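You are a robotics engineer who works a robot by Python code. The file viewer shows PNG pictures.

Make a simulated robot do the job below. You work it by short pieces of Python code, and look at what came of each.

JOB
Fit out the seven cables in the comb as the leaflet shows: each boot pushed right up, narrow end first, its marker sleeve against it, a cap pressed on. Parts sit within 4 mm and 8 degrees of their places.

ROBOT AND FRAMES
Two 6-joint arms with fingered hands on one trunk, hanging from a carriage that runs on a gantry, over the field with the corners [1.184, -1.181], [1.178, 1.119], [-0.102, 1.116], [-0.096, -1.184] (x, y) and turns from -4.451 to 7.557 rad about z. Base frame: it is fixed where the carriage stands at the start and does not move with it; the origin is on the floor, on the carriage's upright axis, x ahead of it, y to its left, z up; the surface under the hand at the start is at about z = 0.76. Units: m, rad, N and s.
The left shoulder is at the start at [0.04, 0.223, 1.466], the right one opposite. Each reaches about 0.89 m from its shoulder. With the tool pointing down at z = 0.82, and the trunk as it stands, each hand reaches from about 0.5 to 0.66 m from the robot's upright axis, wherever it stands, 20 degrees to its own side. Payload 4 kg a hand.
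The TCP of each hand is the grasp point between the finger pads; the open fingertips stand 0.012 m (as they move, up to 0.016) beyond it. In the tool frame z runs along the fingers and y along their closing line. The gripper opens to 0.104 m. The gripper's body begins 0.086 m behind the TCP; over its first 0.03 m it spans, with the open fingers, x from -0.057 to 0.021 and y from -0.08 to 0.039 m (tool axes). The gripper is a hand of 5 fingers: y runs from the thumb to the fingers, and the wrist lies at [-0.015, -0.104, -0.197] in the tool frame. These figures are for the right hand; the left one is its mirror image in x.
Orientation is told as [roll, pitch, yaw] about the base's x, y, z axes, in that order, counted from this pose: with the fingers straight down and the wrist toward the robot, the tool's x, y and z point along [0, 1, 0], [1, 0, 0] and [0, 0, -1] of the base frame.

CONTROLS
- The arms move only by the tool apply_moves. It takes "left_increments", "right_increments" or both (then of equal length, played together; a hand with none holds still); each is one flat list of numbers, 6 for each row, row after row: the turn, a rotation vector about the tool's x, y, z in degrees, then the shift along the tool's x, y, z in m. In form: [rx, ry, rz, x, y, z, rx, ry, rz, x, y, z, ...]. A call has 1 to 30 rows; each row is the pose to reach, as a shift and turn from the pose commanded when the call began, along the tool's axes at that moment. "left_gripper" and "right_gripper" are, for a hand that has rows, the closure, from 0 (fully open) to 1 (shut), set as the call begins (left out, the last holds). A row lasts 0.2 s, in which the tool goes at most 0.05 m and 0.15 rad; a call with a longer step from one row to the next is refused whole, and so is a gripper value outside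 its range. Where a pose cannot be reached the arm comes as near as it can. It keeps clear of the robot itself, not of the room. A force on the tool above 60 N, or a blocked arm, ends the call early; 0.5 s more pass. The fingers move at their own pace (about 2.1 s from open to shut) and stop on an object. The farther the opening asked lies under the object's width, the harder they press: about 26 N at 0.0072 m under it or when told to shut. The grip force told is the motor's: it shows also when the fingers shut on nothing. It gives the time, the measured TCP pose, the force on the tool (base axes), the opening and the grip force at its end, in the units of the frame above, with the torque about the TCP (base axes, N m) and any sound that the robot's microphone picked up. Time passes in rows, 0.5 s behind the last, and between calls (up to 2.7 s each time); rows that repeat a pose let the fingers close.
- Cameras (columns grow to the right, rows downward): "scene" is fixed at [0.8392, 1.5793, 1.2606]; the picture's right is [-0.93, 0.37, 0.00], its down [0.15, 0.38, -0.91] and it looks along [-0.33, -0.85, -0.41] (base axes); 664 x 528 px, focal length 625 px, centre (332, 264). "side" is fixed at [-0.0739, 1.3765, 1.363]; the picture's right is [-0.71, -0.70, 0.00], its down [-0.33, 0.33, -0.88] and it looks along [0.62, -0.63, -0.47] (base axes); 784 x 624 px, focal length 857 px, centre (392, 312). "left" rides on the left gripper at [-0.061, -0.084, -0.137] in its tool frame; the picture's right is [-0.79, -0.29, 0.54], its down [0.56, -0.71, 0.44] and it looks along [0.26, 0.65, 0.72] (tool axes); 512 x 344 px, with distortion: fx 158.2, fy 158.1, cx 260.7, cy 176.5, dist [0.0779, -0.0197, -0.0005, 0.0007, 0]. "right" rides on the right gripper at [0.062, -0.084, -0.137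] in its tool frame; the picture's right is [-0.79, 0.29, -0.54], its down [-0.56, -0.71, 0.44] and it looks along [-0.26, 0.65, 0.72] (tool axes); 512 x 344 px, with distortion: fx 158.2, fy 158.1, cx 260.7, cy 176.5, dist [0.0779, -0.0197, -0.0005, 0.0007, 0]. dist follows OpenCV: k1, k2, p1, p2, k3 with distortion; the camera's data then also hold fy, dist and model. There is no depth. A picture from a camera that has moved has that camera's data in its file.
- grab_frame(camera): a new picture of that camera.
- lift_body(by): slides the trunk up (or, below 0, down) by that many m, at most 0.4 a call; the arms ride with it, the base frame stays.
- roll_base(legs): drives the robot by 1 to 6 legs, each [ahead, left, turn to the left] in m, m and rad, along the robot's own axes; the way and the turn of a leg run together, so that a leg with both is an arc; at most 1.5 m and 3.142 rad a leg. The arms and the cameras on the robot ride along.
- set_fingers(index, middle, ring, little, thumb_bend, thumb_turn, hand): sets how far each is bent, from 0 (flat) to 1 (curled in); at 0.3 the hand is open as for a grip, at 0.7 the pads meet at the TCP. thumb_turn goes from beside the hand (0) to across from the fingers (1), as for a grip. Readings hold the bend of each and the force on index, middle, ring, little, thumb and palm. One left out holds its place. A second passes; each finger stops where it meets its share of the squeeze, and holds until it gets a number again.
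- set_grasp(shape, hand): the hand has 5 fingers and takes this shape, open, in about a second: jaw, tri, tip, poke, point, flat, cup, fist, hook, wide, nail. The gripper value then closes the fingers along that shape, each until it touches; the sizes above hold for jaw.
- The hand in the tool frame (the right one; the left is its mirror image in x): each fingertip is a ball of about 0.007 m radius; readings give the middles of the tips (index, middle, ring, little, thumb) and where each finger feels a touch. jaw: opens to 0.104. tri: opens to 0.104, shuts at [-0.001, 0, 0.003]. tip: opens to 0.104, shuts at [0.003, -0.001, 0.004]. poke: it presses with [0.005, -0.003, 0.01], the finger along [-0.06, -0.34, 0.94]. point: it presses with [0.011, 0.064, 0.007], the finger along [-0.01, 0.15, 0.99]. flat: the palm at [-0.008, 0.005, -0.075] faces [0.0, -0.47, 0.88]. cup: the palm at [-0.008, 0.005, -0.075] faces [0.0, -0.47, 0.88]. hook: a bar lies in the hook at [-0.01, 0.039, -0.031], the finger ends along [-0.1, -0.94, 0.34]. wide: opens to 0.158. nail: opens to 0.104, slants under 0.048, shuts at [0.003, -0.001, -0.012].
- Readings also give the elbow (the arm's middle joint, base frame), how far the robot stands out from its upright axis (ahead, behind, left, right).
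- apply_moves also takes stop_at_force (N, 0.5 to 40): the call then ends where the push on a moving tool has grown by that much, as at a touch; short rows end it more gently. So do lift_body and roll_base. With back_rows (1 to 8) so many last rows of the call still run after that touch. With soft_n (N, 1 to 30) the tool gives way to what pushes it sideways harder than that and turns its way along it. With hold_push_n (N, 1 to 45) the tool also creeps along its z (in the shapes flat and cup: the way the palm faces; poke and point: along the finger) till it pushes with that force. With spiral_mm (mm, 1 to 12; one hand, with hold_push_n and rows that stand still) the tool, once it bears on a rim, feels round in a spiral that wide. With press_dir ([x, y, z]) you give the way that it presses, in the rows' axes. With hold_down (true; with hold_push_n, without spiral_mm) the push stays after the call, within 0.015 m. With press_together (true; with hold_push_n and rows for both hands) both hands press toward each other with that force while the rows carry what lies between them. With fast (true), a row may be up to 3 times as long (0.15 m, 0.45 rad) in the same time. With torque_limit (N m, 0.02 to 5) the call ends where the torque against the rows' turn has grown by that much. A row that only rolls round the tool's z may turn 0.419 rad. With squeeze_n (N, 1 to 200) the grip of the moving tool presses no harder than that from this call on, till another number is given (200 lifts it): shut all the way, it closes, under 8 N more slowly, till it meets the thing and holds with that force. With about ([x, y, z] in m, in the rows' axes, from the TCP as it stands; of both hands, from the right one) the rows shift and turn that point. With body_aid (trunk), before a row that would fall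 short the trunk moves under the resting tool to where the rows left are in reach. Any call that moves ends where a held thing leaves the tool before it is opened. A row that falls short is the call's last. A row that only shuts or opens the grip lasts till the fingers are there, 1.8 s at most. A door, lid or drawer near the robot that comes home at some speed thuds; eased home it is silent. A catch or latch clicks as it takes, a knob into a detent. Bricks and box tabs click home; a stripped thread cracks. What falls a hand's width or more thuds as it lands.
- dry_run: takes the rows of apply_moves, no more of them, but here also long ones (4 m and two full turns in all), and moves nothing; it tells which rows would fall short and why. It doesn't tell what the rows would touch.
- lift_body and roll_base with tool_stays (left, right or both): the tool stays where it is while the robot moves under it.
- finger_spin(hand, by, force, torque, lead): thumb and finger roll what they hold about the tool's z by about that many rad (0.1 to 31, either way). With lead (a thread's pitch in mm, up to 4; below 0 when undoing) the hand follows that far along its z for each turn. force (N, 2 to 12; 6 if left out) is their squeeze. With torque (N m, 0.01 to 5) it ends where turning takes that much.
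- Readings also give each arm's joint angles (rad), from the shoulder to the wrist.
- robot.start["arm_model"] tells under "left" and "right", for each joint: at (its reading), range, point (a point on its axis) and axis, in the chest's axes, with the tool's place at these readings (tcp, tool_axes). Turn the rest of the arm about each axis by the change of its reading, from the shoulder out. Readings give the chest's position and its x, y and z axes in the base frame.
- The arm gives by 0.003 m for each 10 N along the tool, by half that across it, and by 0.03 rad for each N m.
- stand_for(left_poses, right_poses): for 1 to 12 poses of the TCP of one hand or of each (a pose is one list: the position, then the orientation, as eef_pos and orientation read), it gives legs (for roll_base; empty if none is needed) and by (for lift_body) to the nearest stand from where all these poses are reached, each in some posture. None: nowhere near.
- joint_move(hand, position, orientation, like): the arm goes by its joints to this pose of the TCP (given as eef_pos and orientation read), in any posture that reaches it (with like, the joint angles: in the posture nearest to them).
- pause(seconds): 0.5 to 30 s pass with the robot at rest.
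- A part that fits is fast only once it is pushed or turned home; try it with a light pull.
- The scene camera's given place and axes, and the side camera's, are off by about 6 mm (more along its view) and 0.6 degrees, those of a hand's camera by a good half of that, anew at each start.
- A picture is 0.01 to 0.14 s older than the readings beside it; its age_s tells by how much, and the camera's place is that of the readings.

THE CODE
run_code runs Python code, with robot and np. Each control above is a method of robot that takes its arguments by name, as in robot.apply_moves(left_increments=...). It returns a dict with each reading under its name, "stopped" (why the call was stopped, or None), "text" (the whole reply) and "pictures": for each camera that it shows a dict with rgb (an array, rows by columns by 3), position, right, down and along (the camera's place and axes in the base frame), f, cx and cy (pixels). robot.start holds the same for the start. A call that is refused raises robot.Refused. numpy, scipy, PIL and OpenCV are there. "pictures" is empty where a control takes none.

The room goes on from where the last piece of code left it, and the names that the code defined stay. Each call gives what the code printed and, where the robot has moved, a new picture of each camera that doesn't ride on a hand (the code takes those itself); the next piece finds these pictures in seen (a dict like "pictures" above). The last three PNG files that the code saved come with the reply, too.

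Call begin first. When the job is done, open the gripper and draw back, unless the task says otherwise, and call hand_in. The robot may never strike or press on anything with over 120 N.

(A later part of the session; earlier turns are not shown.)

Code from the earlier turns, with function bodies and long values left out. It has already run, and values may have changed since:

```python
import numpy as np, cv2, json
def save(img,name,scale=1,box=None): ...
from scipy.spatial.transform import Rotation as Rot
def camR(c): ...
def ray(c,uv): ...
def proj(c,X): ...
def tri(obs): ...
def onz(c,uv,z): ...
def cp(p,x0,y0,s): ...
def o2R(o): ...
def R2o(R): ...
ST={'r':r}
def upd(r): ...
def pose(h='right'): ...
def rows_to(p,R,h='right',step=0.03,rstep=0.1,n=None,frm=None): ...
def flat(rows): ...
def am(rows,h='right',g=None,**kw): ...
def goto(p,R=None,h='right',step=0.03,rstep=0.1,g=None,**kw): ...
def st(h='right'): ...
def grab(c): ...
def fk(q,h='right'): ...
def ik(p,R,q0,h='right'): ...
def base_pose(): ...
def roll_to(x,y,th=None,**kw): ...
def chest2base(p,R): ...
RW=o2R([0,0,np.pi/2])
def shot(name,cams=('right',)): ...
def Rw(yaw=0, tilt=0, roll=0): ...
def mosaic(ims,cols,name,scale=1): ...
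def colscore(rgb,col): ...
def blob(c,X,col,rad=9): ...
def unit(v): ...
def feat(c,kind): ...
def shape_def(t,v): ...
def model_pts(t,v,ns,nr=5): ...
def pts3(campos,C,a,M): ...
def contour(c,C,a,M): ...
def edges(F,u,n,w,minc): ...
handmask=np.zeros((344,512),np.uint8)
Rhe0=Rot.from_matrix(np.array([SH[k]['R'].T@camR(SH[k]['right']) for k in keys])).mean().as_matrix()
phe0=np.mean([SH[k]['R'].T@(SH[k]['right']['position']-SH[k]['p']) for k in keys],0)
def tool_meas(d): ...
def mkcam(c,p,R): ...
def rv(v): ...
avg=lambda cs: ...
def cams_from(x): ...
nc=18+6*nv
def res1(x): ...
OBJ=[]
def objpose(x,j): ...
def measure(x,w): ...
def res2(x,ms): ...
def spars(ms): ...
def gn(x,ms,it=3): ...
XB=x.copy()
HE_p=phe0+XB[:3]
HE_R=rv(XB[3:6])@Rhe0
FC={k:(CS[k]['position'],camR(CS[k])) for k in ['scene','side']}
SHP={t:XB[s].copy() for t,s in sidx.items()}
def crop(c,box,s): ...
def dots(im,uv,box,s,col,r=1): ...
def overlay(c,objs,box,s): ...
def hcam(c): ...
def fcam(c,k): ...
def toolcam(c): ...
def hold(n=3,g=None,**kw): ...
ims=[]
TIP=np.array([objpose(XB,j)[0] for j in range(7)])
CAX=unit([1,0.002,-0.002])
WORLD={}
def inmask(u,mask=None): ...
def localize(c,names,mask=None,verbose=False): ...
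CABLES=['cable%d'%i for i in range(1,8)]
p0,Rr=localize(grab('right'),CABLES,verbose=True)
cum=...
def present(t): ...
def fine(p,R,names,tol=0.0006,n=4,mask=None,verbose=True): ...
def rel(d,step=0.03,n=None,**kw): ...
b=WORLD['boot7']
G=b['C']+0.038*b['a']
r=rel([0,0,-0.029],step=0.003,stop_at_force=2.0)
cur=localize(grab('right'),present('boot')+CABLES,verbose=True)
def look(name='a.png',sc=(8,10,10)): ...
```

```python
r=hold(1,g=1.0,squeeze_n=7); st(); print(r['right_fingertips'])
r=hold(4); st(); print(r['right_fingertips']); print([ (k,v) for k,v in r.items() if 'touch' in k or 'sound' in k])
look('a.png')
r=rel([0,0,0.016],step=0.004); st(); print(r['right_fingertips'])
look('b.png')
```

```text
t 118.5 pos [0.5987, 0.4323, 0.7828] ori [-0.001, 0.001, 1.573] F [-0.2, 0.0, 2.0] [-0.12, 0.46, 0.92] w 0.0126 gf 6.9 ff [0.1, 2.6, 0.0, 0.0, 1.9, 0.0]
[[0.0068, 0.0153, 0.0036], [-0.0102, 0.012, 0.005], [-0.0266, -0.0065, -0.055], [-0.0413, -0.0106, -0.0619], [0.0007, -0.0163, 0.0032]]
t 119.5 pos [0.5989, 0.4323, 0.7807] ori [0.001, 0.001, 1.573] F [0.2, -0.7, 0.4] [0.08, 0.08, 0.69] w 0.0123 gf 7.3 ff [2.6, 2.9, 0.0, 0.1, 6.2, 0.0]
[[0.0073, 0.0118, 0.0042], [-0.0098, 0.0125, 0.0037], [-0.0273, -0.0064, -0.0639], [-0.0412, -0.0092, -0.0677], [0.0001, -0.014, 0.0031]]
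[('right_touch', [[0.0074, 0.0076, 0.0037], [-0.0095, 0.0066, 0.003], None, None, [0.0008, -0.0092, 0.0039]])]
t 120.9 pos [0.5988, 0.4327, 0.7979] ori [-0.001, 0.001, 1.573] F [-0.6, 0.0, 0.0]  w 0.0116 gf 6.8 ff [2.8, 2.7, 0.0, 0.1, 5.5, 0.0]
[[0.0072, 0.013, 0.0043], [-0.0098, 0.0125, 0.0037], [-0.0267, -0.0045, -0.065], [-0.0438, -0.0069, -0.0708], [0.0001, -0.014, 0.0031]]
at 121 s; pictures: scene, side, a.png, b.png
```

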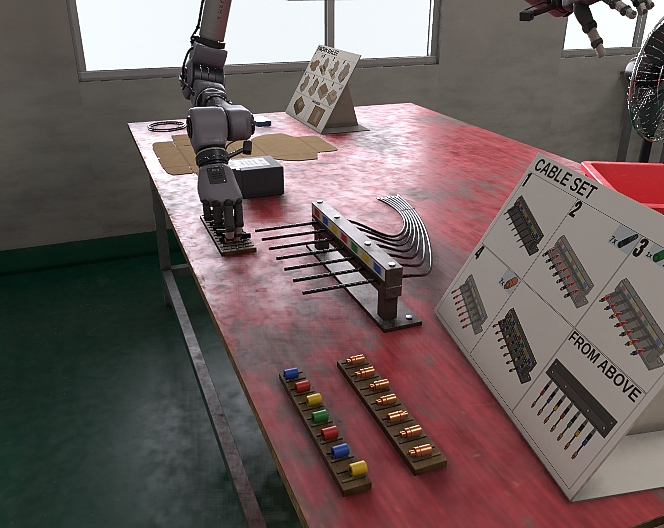

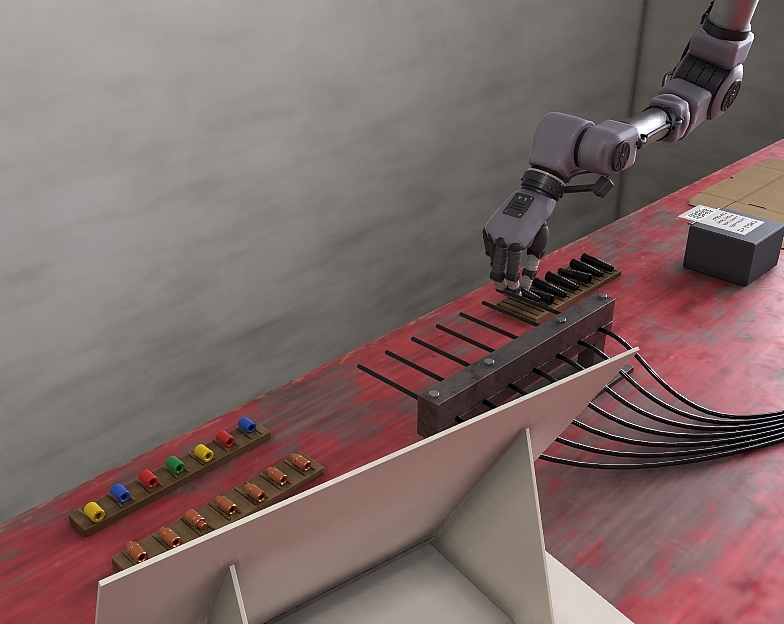

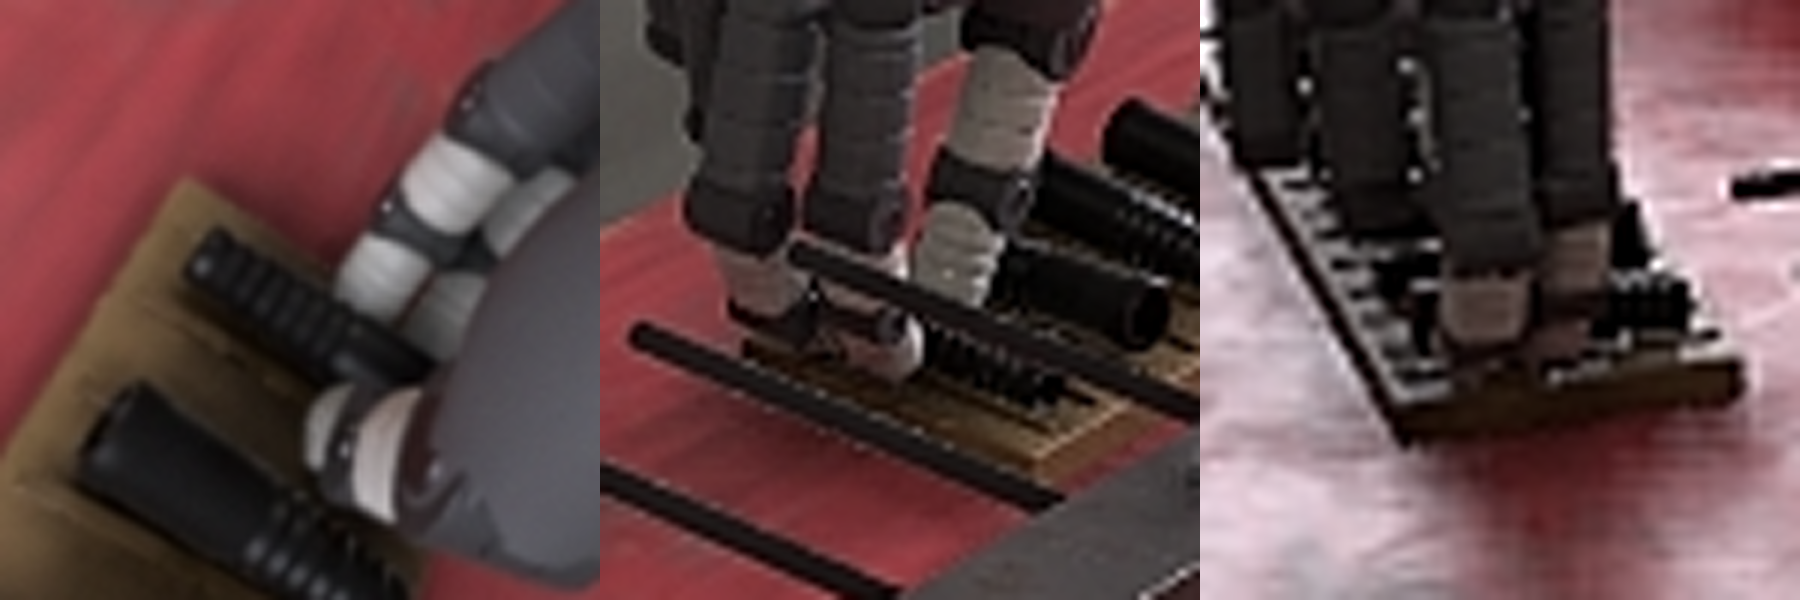

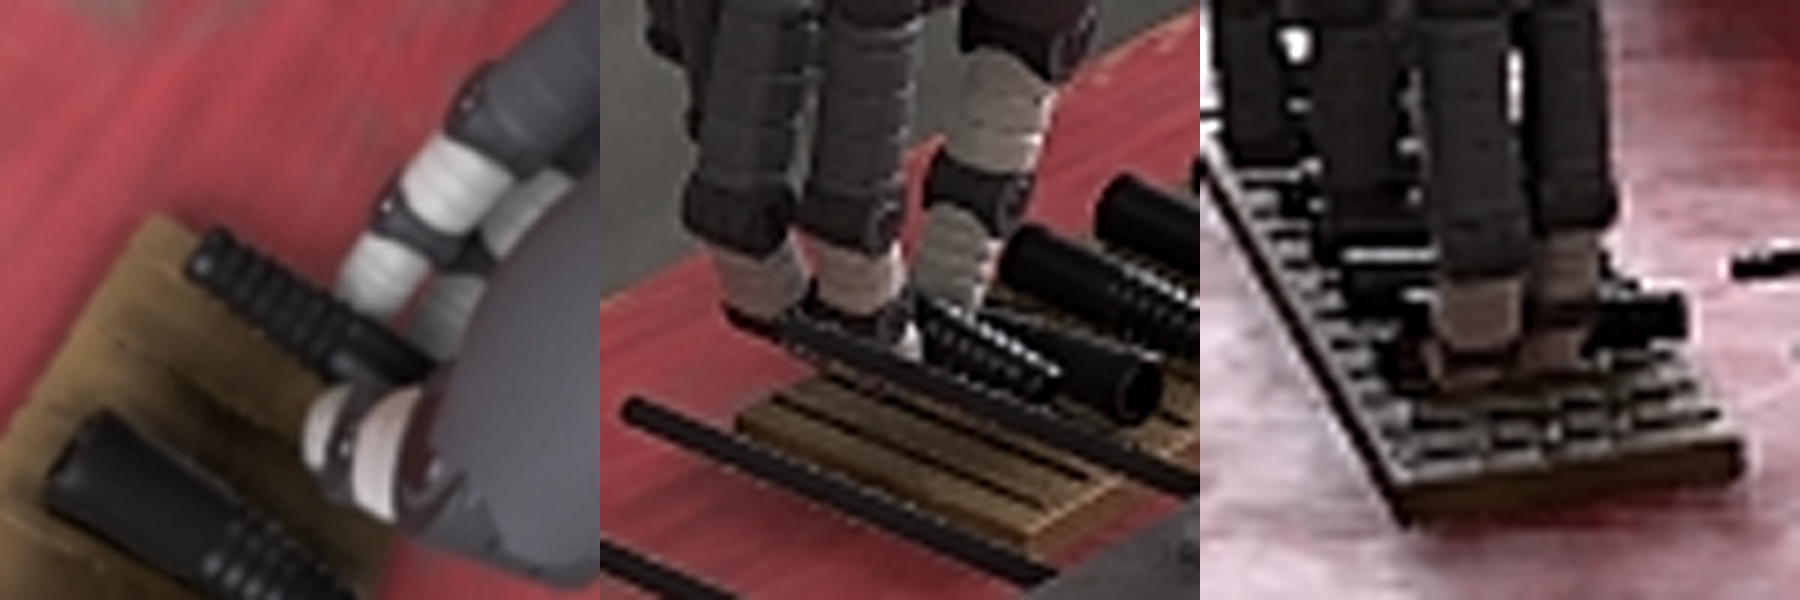

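```python
WORLD['boot7']['gone']=True
rel([0,0,0.075],step=0.015)
roll_to(0.25,0.15)
goto([0.625,0.647,0.87],RW,step=0.02); goto([0.625,0.647,0.833],RW,step=0.01); hold(3); st()
def views():
    c=grab('right'); p,R=localize(c,LOCN,mask=HM)
    return dict(p=p,R=R,right=mkcam(c,p+R@HE_p,R@HE_R),side=fcam(grab('side'),'side'),scene=fcam(grab('scene'),'scene'))
HM=handmask.copy(); cv2.fillPoly(HM,[np.array([(214,186),(228,180),(262,200),(245,225),(214,204)])],1)
LOCN=list(CABLES)
def tool_frame_axes(H):
    return H['C'],H['a']
def fit_held(Vs,H,cams=('right','side','scene'),sig=(0.002,0.001,0.0015,0.05,0.08),verbose=True):
    # H: t,v,C,a (tool frame), srange per camera, feature per camera
    C0,a0=H['C'].copy(),H['a'].copy(); piv=H['piv']; G0=C0+piv*a0
    def ps(z):
        a=unit(a0+np.array([0,z[3],z[4]])); return G0+z[:3]-piv*a,a
    z=np.zeros(5); sg=np.array(sig)
    for w in (3.0,2.0,1.2):
        data=[]
        for V in Vs:
          for k in cams:
            c=V[k]; C,a=ps(z); M=model_pts(H['t'],H['v'],H.get('ns',10),3); lo,hi=H['sr'][k]; M=M[(M[:,0]>=lo)&(M[:,0]<=hi)]
            u,n,ok=contour(c,V['p']+V['R']@C,V['R']@a,M)
            if 'sel' in H: ok&=H['sel'](k,M,u,n)
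            M,u,n=M[ok],u[ok],n[ok]
            if len(M)==0: continue
            m,ok,g=edges(feat(c,H['f'][k]),u,n,w if k=='right' else min(w,2.0),H['minc'])
            data.append((V,k,M[ok],m[ok],n[ok]))
        def f(z):
            C,a=ps(z); o=[]
            for V,k,M,m,n in data:
                c=V[k]; o.append(((proj(c,pts3(c['position'],V['p']+V['R']@C,V['R']@a,M)[0])-m)*n).sum(1)/{'right':0.5,'side':0.5,'scene':0.7}[k] if len(M) else np.zeros(0))
            return np.concatenate(o)
        for it in range(4):
            r_=f(z); J=np.array([(f(z+1e-6*e)-r_)/1e-6 for e in np.eye(5)]).T; wt=1/(1+r_**2)
            Hs=J.T@(J*wt[:,None])+np.diag(1/sg**2); z=z-np.linalg.solve(Hs,J.T@(wt*r_)+z/sg**2)
    o=dict(H); o['C'],o['a']=ps(z); o['data']=data
    if verbose: print('  held C',o['C']*1000,'a',o['a'],'grip',(o['C']+piv*o['a'])*1000,'n',[(d[1],len(d[2])) for d in data],'med',round(np.median(np.abs(r_)),2),'sd',np.sqrt(np.diag(np.linalg.inv(Hs)))[:5]*1000)
    return o
def show_held(V,H,name='a.png',extra=(),half=(34,26,20),at=0.0):
    ims=[]; C=V['p']+V['R']@H['C']; a=V['R']@H['a']
    for k,h in zip(('right','side','scene'),half):
        c=V[k]; u=proj(c,C+at*a)[0]; box=(int(u[0])-h,int(u[1])-h,int(u[0])+h,int(u[1])+h); s=max(1,round(520/(2*h)))
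        im=overlay(c,[(H['t'],C,a,H['v'])]+[(WORLD[n]['t'],WORLD[n]['C'],WORLD[n]['a'],WORLD[n]['v']) for n in extra],box,s)
        for d in H.get('data',[]):
            if d[0] is V and d[1]==k: dots(im,d[3],box,s,(255,255,0),1)
        ims.append(cv2.resize(im,(520,520),interpolation=cv2.INTER_AREA))
    mosaic(ims,3,name)
def boot_H():
    a=unit([-1,0,-0.04])
    return dict(t='boot',v=SHP['boot'],a=a,C=np.array([0,-0.001,0.0035])-0.0375*a,piv=0.0375,sr={'right':(0,0.021),'side':(0,0.019),'scene':(0,0.014)},f={'right':'cable','side':'cable','scene':'dark'},minc=6)
V=views(); print(V['p']); H=fit_held([V],boot_H()); show_held(V,H,extra=['cable4'],at=0.005)
H2=fit_held([V],boot_H(),cams=('right','side'))
```

```text
t 128.1 pos [0.6252, 0.6465, 0.8323] ori [-0.001, 0.001, 1.573] F [0.1, -0.5, 0.7] [-0.01, -0.02, 0.13] w 0.0112 gf 7.2 ff [2.4, 2.7, 0.0, 0.1, 5.3, 0.0]
[0.6248 0.6459 0.832 ]
  held C [36.7642  0.5214  6.6228] a [-0.9979 -0.0346 -0.0549] grip [-0.6568 -0.7759  4.5652] n [('right', 19), ('side', 14), ('scene', 13)] med 0.43 sd [ 0.2837  0.5629  0.7906 21.0618 28.529 ]
  held C [36.803   0.4966  6.4568] a [-0.9983 -0.0338 -0.0484] grip [-0.6316 -0.7701  4.6405] n [('right', 19), ('side', 14)] med 0.45 sd [ 0.2988  0.5675  0.8139 21.2546 29.5477]
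at 128 s; pictures: scene, side, a.png
```

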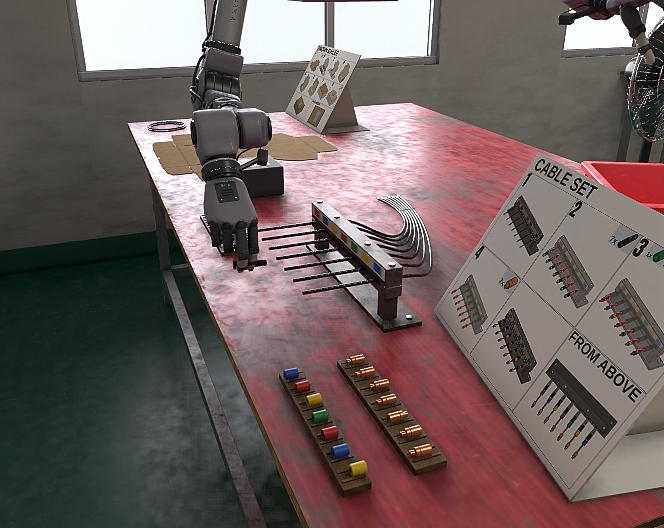

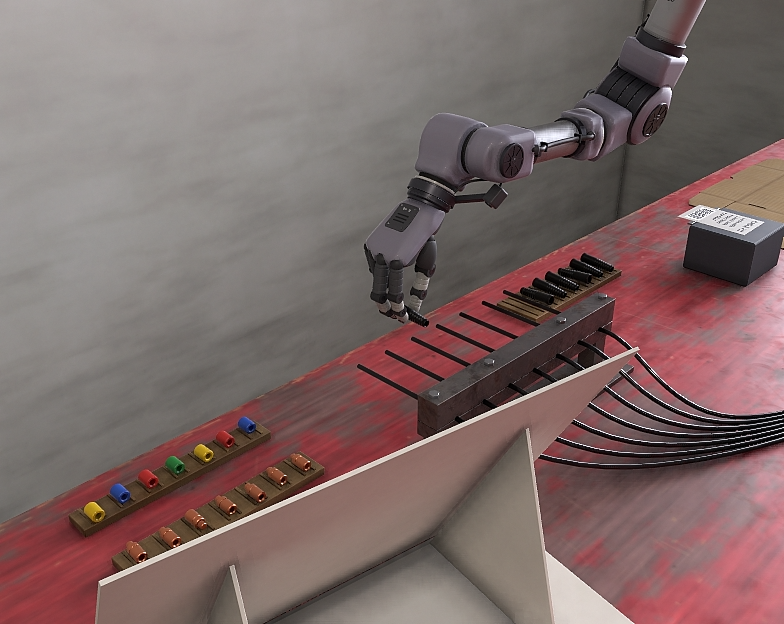

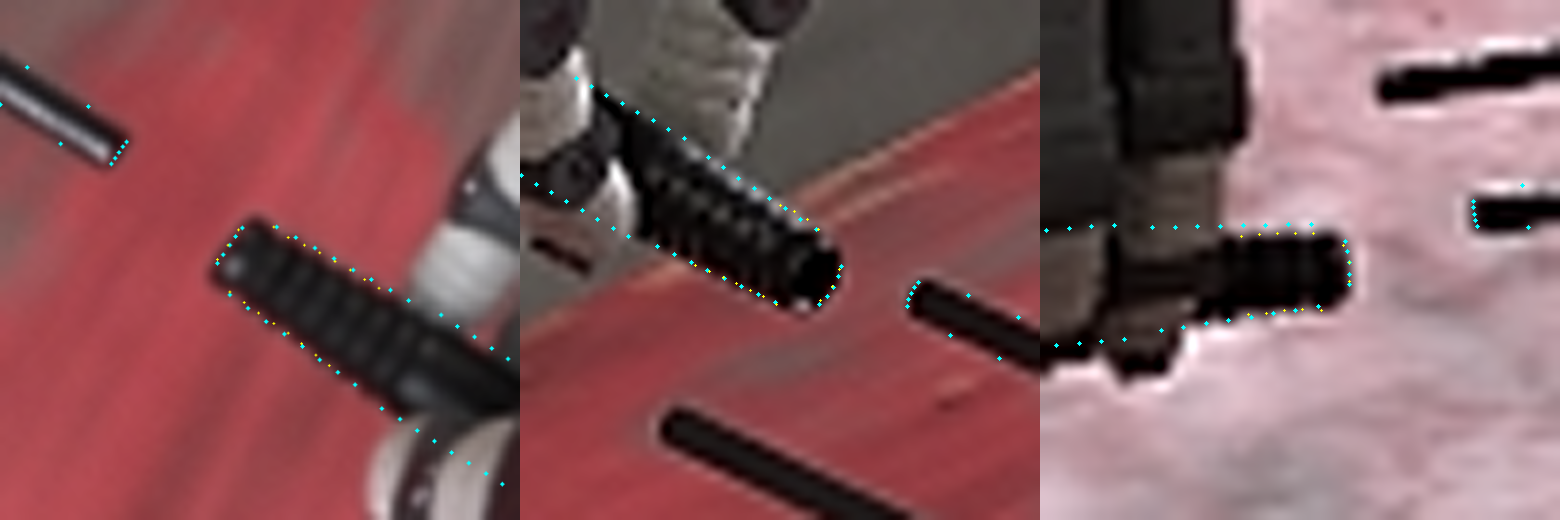

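```python
def align_R(H,Rbase=None):
    Rb=RW if Rbase is None else Rbase
    a=Rb@H['a']; ax=np.cross(a,CAX); s=np.linalg.norm(ax)
    return rv(ax/s*np.arctan2(s,a@CAX))@Rb
def offs(V,H,i):
    C=V['p']+V['R']@H['C']; a=V['R']@H['a']; d=C-TIP[i-1]; gap=d@CAX
    return gap,d-gap*CAX,np.degrees(a-CAX)
def place_front(H,i,gap,R=None,tol=0.0005,n=5,off=(0,0,0),verbose=True):
    R=align_R(H) if R is None else R
    tgt=TIP[i-1]+gap*CAX+np.array(off)
    for k in range(n+1):
        cur=localize(grab('right'),LOCN,HM); e=tgt-(cur[0]+cur[1]@H['C']); er=Rot.from_matrix(R@cur[1].T).as_rotvec()
        if verbose: print('  err',e*1000,er*1000)
        if (np.abs(e[1:]).max()<tol and abs(e[0])<0.0012 and np.linalg.norm(er)<0.008) or k==n: break
        Rn=R if np.linalg.norm(er)>0.006 else cur[1]
        gain=1.0 if np.linalg.norm(e)>0.002 else 0.7
        rows=rows_to(cur[0]+cur[1]@H['C']+gain*e-Rn@H['C'],Rn,frm=cur,step=0.01); am(rows+[rows[-1]])
    return cur
V1=V
place_front(H,4,0.005); V=views(); H=fit_held([V1,V],H); print(offs(V,H,4)); show_held(V,H,extra=['cable4'],half=(24,18,14))
```

```text
err [-13.9571   0.3809   4.2851] [ 1.297  57.9939 34.9666]
  err [ 0.8331 -0.6892 -0.3542] [-5.974  -2.1095  4.4354]
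  err [ 0.128   0.053  -0.2962] [ 4.2214 -6.7727  3.5198]
  err [0.0074 0.3607 0.0951] [-0.8573  5.1294 -5.4561]
  held C [36.6793  0.5457  6.4293] a [-0.9986 -0.038  -0.0374] grip [-0.7673 -0.878   5.0261] n [('right', 19), ('side', 14), ('scene', 13), ('right', 19), ('side', 16), ('scene', 13)] med 0.47 sd [ 0.2094  0.4466  0.5895 16.7511 21.4312]
(np.float64(0.00513371072036905), array([ 0.    , -0.0003,  0.0001]), array([-0.0061,  0.1132, -0.7051]))
at 130 s; pictures: scene, side, a.png
```

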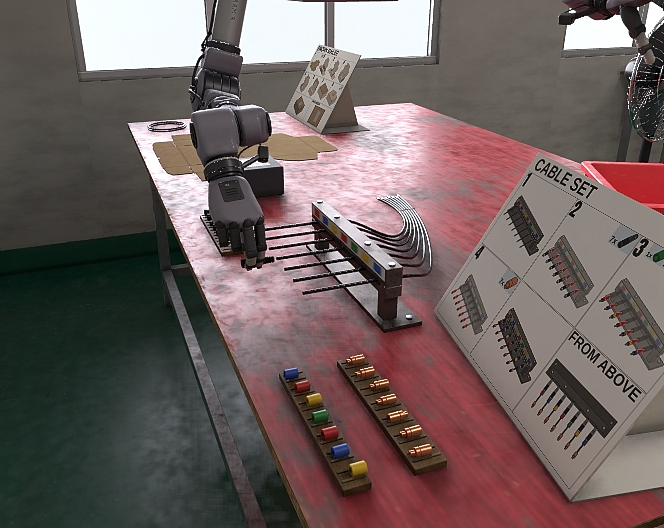

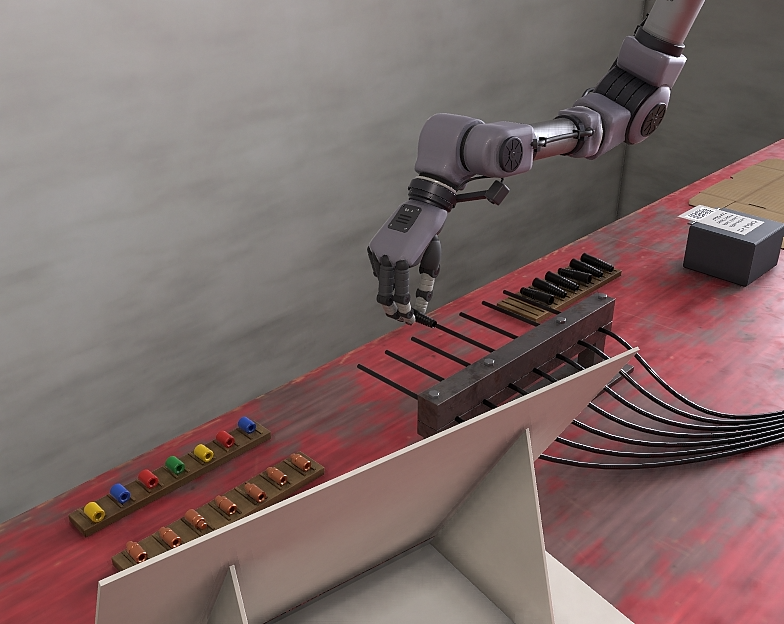

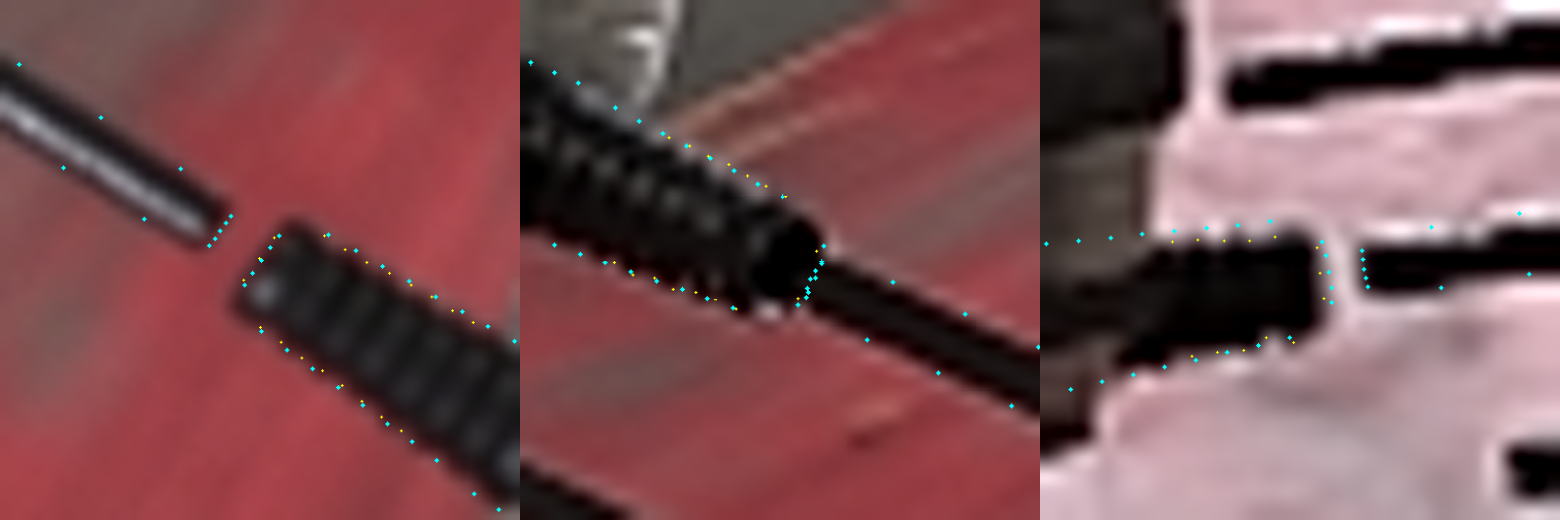

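```python
def adv(d,lat=(0,0,0),step=0.003,holdn=3,**kw):
    p,R=pose(); v=R.T@(-CAX*d+np.array(lat)); n=max(1,int(np.ceil(abs(d)/step)))
    rows=[[0,0,0]+list(v*k/n) for k in range(1,n+1)]
    return am(rows+[rows[-1]]*holdn,**kw)
def mf(r=None):
    r=ST['r'] if r is None else r
    return np.array(r.get('right_mean force',r['right_ft_force']))
def front(H,i):
    p,R=localize(grab('right'),[n for n in LOCN if n!='cable%d'%i],HM); return offs(dict(p=p,R=R),H,i)
for k in range(5):
    r=adv(0.003,stop_at_force=4); g,l,an=front(H,4); print(round(g*1000,1),l*1000,mf(),r['right_moment'],r['right_finger forces'],r.get('right_sound',r.get('sound')))
    if r['stopped'] or abs(mf()[0])>2.5: break
V=views(); H3=fit_held([V],H); show_held(V,H3,extra=['cable4'],half=(34,26,20))
```

```text
2.9 [ 0.001  -0.3584  0.1408] [-0.08 -0.38 -0.04] [-0.03, -0.02, -0.01] [2.9, 3.1, 0.0, 0.0, 5.9, 0.0] None
-0.7 [ 0.0001 -0.1197 -0.0646] [-0.13  0.13  0.17] [-0.02, -0.01, 0.03] [2.9, 3.2, 0.0, 0.0, 6.0, 0.0] None
-3.2 [ 0.0005 -0.2205  0.0327] [-0.32 -0.09  0.03] [0.0, -0.01, 0.0] [2.9, 3.1, 0.1, 0.0, 6.0, 0.0] None
-6.1 [ 0.0002 -0.2667 -0.1538] [0.03 0.06 0.15] [0.0, -0.01, 0.01] [3.0, 3.0, 0.1, 0.1, 6.0, 0.0] None
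-9.4 [ 0.     -0.0586 -0.0563] [-0.33  0.13 -0.11] [-0.02, -0.01, 0.0] [2.4, 3.4, 0.0, 0.0, 5.6, 0.0] None
  held C [36.3544  0.3181  7.1517] a [-0.9965 -0.0394 -0.0733] grip [-1.0154 -1.1601  4.4019] n [('right', 17), ('side', 16), ('scene', 12)] med 0.54 sd [ 0.3708  0.5463  0.737  20.5914 27.2042]
at 135 s; pictures: scene, side, a.png
```

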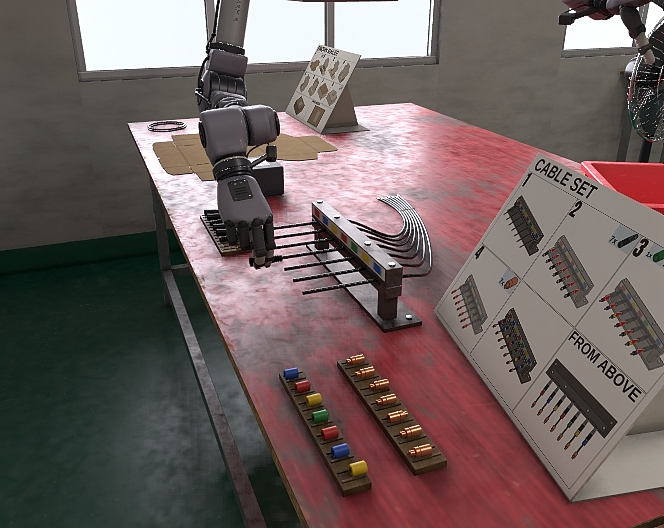

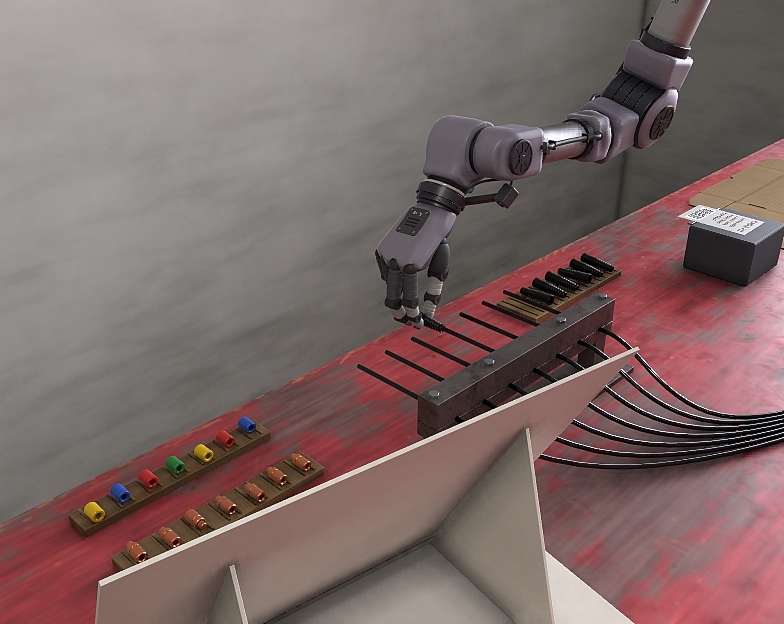

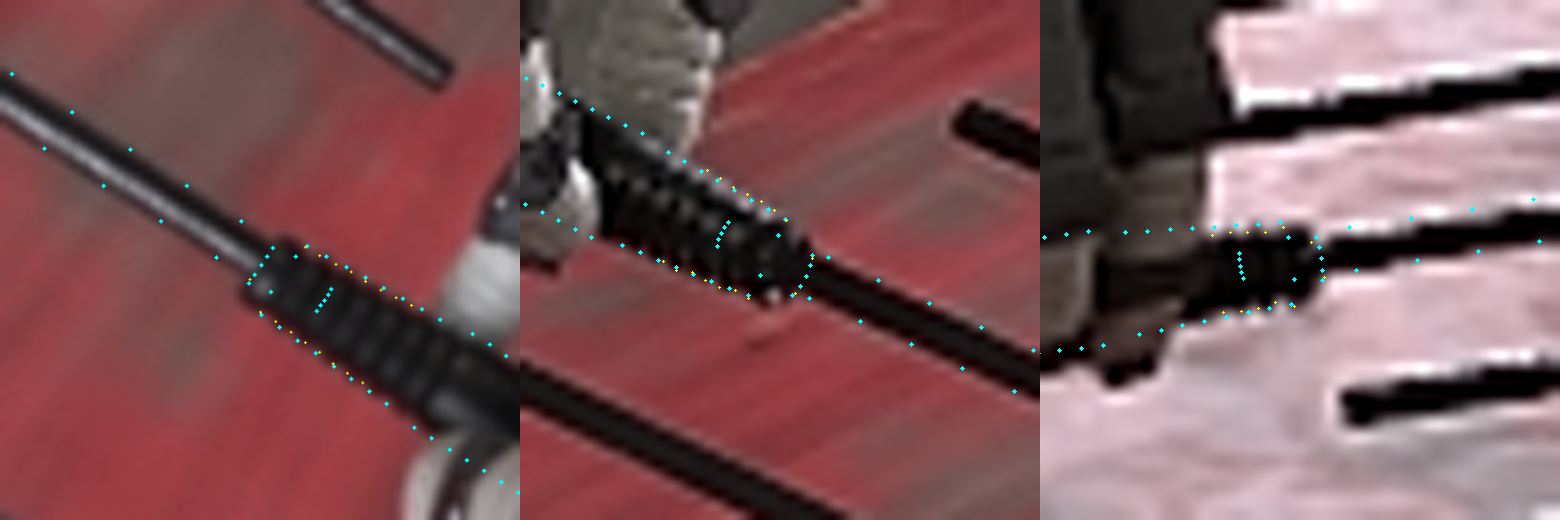

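```python
l=np.zeros(3)
for k in range(5):
    r=adv(0.02,lat=-0.7*l,step=0.004,stop_at_force=4); g,l,an=front(H,4); print(round(g*1000,1),l*1000,an,mf(),r['right_moment'],r['right_finger forces'])
    if r['stopped'] or abs(mf()[0])>2.5: break
V=views(); H3=fit_held([V],H,cams=('right','scene')); show_held(V,H3,extra=['cable4'],half=(60,46,36),at=0.02)
```

```text
-29.2 [-0.      0.0688  0.0446] [-0.0062  0.0684 -0.7209] [ 0.34  0.12 -0.08] [0.0, 0.02, 0.02] [2.4, 2.9, 0.0, 0.0, 5.3, 0.0]
-49.6 [ 0.0014 -0.3992  0.287 ] [-0.006   0.0955 -0.7038] [-0.23  0.02  0.09] [-0.01, -0.02, 0.01] [2.8, 2.5, 0.0, 0.0, 5.2, 0.1]
-68.5 [-0.0002  0.5346  0.4248] [-0.0061  0.0872 -0.7097] [0.03 0.01 0.13] [0.0, -0.03, 0.0] [2.4, 2.9, 0.0, 0.0, 5.3, 0.1]
-89.5 [-0.0003 -0.187  -0.3271] [-0.0063  0.0563 -0.7337] [ 0.29 -0.17 -0.05] [0.04, -0.01, 0.03] [2.7, 2.8, 0.0, 0.1, 5.2, 0.0]
-109.2 [-0.0015  0.2945 -0.4395] [-0.0058  0.0874 -0.6893] [-0.21 -0.09  0.26] [0.0, 0.0, 0.0] [2.7, 2.7, 0.1, 0.0, 5.5, 0.1]
  held C [35.0062  0.7834  7.0982] a [-0.9977 -0.0453 -0.051 ] grip [-2.4066 -0.914   5.1865] n [('right', 16), ('scene', 11)] med 0.5 sd [ 0.8293  0.6417  1.0489 23.9524 37.1078]
at 144 s; pictures: scene, side, a.png
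```

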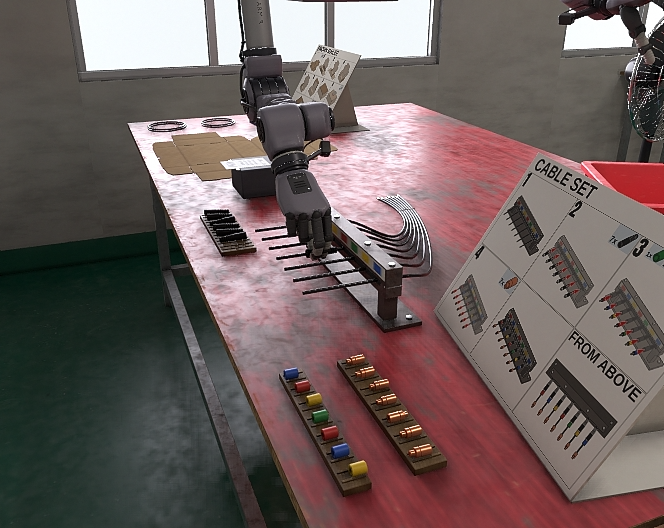

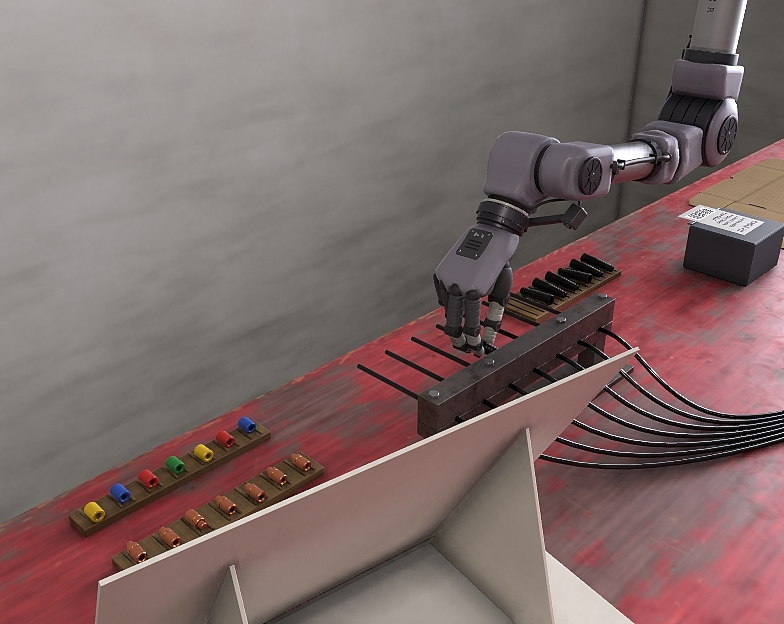

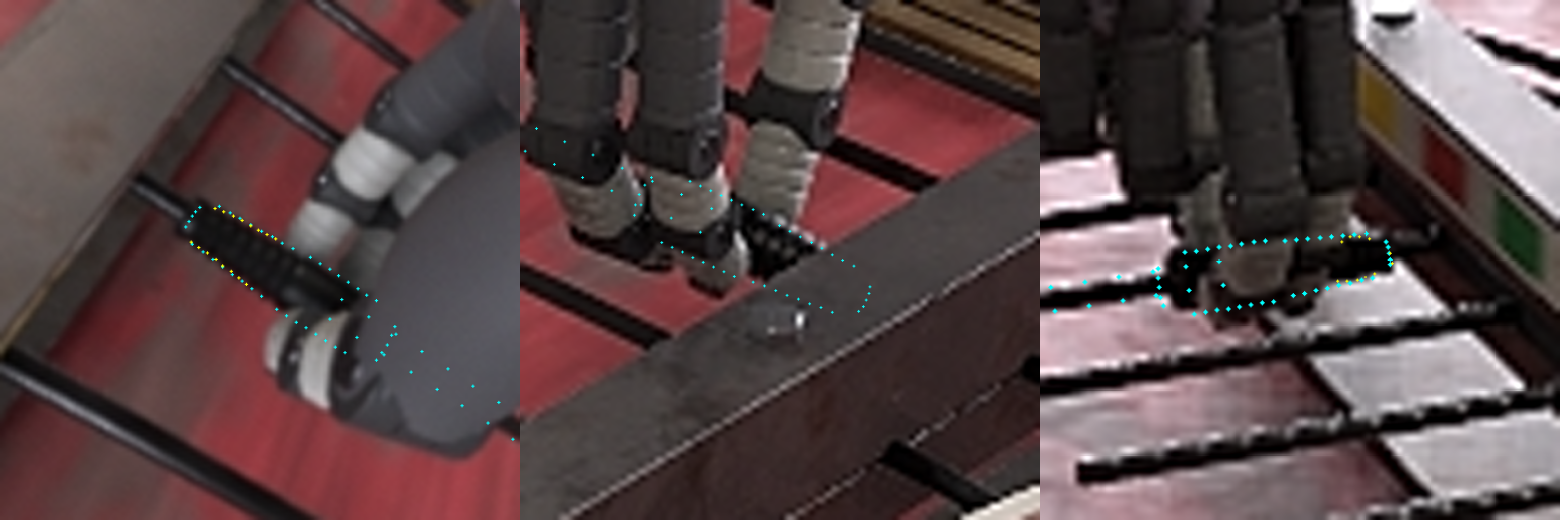

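```python
r=adv(0.010,lat=-0.7*l,step=0.003,stop_at_force=3); g,l,an=front(H,4); print(round(g*1000,1),l*1000,mf())
for k in range(6):
    r=adv(0.0015,stop_at_force=4); g,l,an=front(H,4); print(round(g*1000,1),l*1000,mf(),r['right_finger forces'],[ (k,v) for k,v in r.items() if 'sound' in k or 'heard' in k])
    if r['stopped'] or abs(mf()[0])>2.0: break
V=views(); show_held(V,dict(H,data=[]),extra=['cable4'],half=(40,46,26),at=0.012)
print(r['text'])
```

```text
-118.7 [0.0003 0.1363 0.2863] [-0.03  0.06 -0.23]
-120.2 [-0.001   0.4148 -0.0978] [-0.11 -0.27  0.02] [2.8, 2.6, 0.0, 0.0, 5.5, 0.0] []
-121.4 [ 0.0008 -0.1695  0.2355] [ 0.21 -0.02 -0.09] [3.2, 2.5, 0.0, 0.0, 5.7, 0.0] []
-123.6 [ 0.0014 -0.1687  0.5325] [ 0.68  0.2  -0.32] [2.8, 2.8, 0.0, 0.0, 5.5, 0.1] []
-123.4 [ 0.0006 -0.0067  0.2802] [ 2.11  0.01 -0.16] [2.9, 2.9, 0.0, 0.1, 5.4, 0.1] []
time_s: 149.8
left_eef_pos: [-0.1126, 0.7472, 1.1758]
left_orientation: [0.397, -0.721, 1.357]
left_ft_force: [-0.2, 0.1, -0.3]
left_mean force: [0.28, 0.13, 0.05]
left_moment: [-0.01, 0.0, -0.04]
left_gripper_width: 0.1038
left_grip_force: 0.1
left_shape: jaw
left_bend: [0.3, 0.3, 0.3, 0.3, 0.3, 0.98]
left_finger forces: [0.0, 0.0, 0.0, 0.0, 0.0, 0.1]
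left_fingertips: [[-0.0114, 0.0575, 0.0028], [0.0092, 0.0583, 0.0039], [0.0306, 0.0591, 0.0], [0.0552, 0.0542, -0.0183], [-0.0001, -0.0595, 0.0015]]
left_joint angles: [-0.878, 2.314, 0.0, 1.997, -0.48, -1.089, 2.445]
left_elbow: [-0.2225, 0.3917, 1.4902]
right_eef_pos: [0.4827, 0.6474, 0.8352]
right_orientation: [0.052, -0.002, 1.612]
right_ft_force: [2.5, 0.1, -0.2]
right_mean force: [2.11, 0.01, -0.16]
right_moment: [-0.02, 0.0, -0.01]
right_gripper_width: 0.0133
right_grip_force: 6.8
right_shape: tri
right_bend: [0.66, 0.66, 1.0, 1.0, 0.64, 1.0]
right_finger forces: [2.9, 2.9, 0.0, 0.1, 5.4, 0.1]
right_fingertips: [[0.007, 0.0111, 0.003], [-0.0098, 0.0125, 0.0037], [-0.0267, -0.0045, -0.065], [-0.0438, -0.0069, -0.0708], [-0.0006, -0.0137, 0.0018]]
right_touch: [[0.0068, 0.0068, 0.0041], [-0.0104, 0.0068, 0.0025], -, -, [-0.001, -0.0077, 0.0027]]
right_joint angles: [0.04, -0.077, 0.0, 1.667, 0.007, -1.059, -0.054]
right_elbow: [0.4485, 0.2333, 1.0236]
right joints allow a turn about the tool's z of: [0.349, -2.967]
trunk travel left (down, up): [-0.539, 0.261]
robot x, y, heading: [0.2488, 0.15, 1.562]
stands out: [0.65, 0.094, 0.554, 0.298]
chest position: [0.2499, 0.1514, 1.3662]
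chest axes: [[0.0049, 1.0, 0.0001], [-1.0, 0.0049, -0.0004], [-0.0004, -0.0001, 1.0]]
at 150 s; pictures: scene, side, a.png
```

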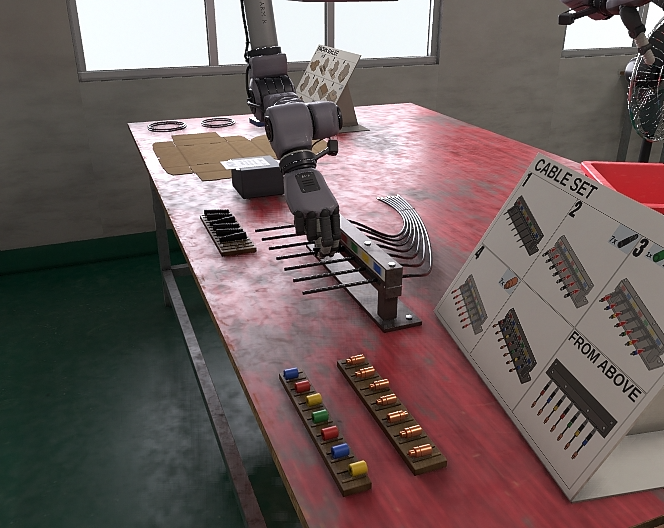

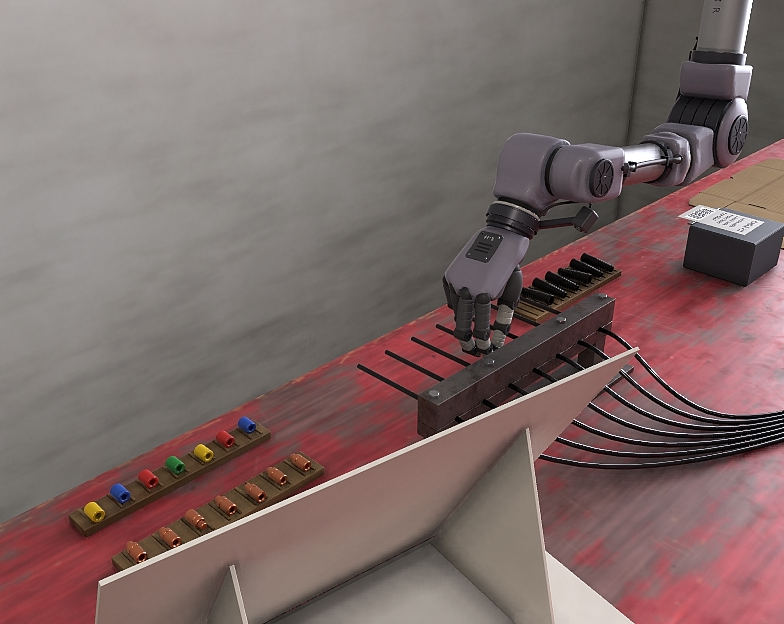

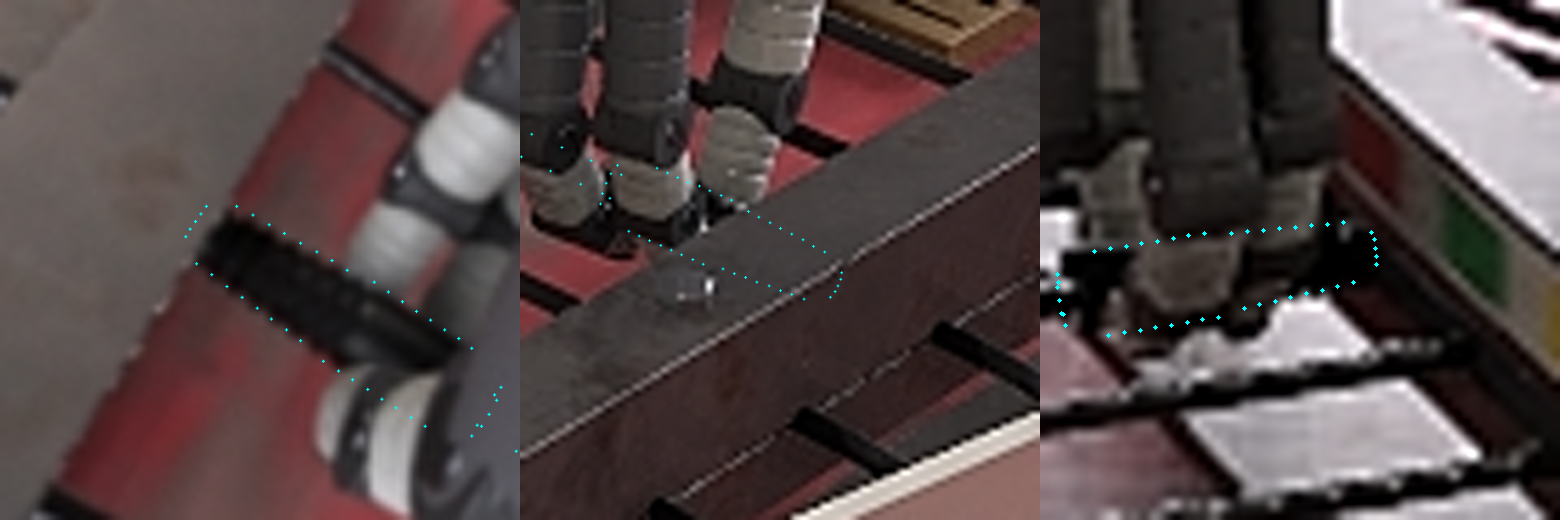

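```python
def snd(r): return [(k,v) for k,v in r.items() if any(s in k for s in ('sound','heard','mic'))]
for k in range(4):
    r=adv(0.001,stop_at_force=6); g,l,an=front(H,4); print(round(g*1000,1),l*1000,mf(),r['right_finger forces'],snd(r))
    if r['stopped'] or abs(mf()[0])>5: break
for k in range(5):
    r=adv(-0.0015,stop_at_force=6); g,l,an=front(H,4); print('pull',round(g*1000,1),l*1000,mf(),snd(r))
    if mf()[0]<-1.5 or g>-0.1215: break
```

```text
-123.9 [ 0.0007 -0.123   0.2228] [ 3.54  0.25 -0.73] [2.6, 2.7, 0.0, 0.1, 5.0, 0.0] []
-125.9 [ 0.0014 -0.0907  0.5856] [ 4.71  0.23 -0.17] [2.4, 2.4, 0.1, 0.0, 4.9, 0.0] []
-127.5 [-0.0011  0.6395  0.0905] [3.49 0.7  0.53] [2.0, 3.1, 0.1, 0.0, 4.4, 0.1] []
-127.9 [-0.0004  0.5343  0.3153] [2.57 1.07 0.1 ] [2.2, 3.6, 0.1, 0.1, 4.8, 0.0] []
pull -127.5 [0.0008 0.0287 0.4222] [ 0.45  1.67 -0.15] []
pull -126.5 [0.0008 0.1864 0.5834] [-0.45  1.19  0.11] []
pull -124.7 [ 0.0019 -0.0686  0.8719] [-0.75  1.19  0.79] []
pull -123.9 [0.0022 0.0915 1.2121] [-0.89  0.94  0.61] []
pull -122.1 [-0.0003  0.4108  0.2656] [-1.08  1.67 -0.05] []
at 159 s; pictures: scene, side
```

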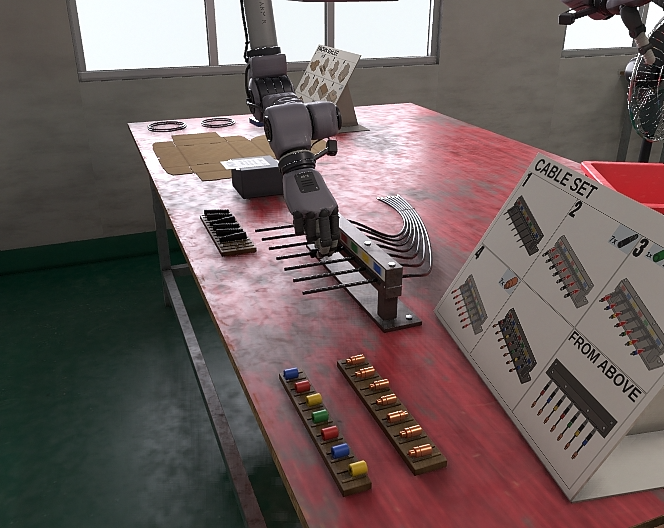

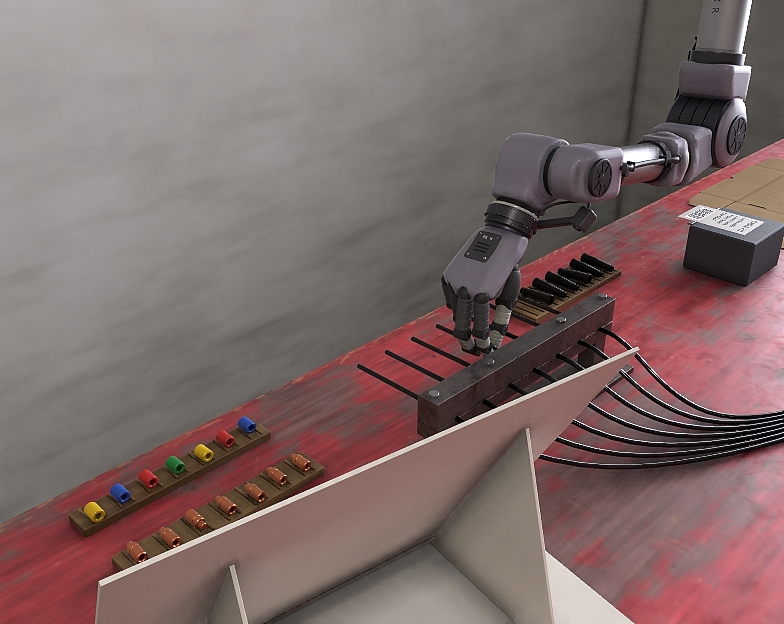

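```python
r=adv(0.0,lat=(0,0.001,0)); print(mf())
for k in range(8):
    r=adv(0.0015,stop_at_force=4); g,l,an=front(H,4); print(round(g*1000,1),l*1000,mf(),r['right_finger forces'],snd(r))
    if r['stopped'] or (mf()[0]>1.8 and g<-0.126): break
r=hold(5,g=0.76); st(); print(r['right_fingertips'])
rel([0,0,0.03],step=0.006); rel([0.07,0,0.0],step=0.02); hold(2)
V=views()
def show_world(V,objs,X,name='a.png',half=(50,40,30)):
    ims=[]
    for k,h in zip(('right','side','scene'),half):
        c=V[k]; u=proj(c,X)[0]; box=(int(u[0])-h,int(u[1])-h,int(u[0])+h,int(u[1])+h); s=max(1,round(520/(2*h)))
        ims.append(cv2.resize(overlay(c,objs,box,s),(520,520),interpolation=cv2.INTER_AREA))
    mosaic(ims,3,name)
FACE=-0.1235
show_world(V,[('boot',TIP[3]+FACE*CAX,CAX,SHP['boot'])],TIP[3]-0.095*CAX)
```

```text
[-0.73  0.92 -0.01]
-122.8 [-0.0023  1.1295 -0.0287] [0.25 0.03 0.38] [1.6, 3.4, 0.0, 0.0, 5.1, 0.1] []
-124.5 [0.     0.7563 0.7679] [ 0.4   0.48 -0.33] [1.8, 3.0, 0.0, 0.0, 5.1, 0.0] []
-125.8 [-0.0001  0.7383  0.6842] [ 0.12  0.45 -0.1 ] [1.9, 3.1, 0.1, 0.0, 4.8, 0.0] []
-127.2 [-0.0032  1.585  -0.0204] [ 0.03 -0.46 -0.08] [1.6, 3.2, 0.0, 0.0, 4.8, 0.0] []
-128.5 [-0.0004  1.2193  1.0069] [1.29 0.48 0.24] [1.4, 3.8, 0.0, 0.0, 4.8, 0.0] []
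-129.6 [-0.0007  1.2079  0.8744] [ 2.83  0.51 -0.1 ] [1.5, 4.0, 0.0, 0.1, 4.9, 0.0] []
t 168.5 pos [0.4751, 0.6484, 0.8363] ori [0.05, -0.003, 1.611] F [-1.5, 0.9, 0.0] [0.62, 0.22, 0.06] w 0.0272 gf 0.0 ff [0.0, 0.0, 0.0, 0.0, 0.0, 0.0]
[[0.0063, 0.0189, 0.0042], [-0.0101, 0.0202, 0.0043], [-0.0259, -0.007, -0.0544], [-0.0423, -0.0095, -0.0625], [-0.0002, -0.0204, 0.0013]]
at 172 s; pictures: scene, side, a.png
```

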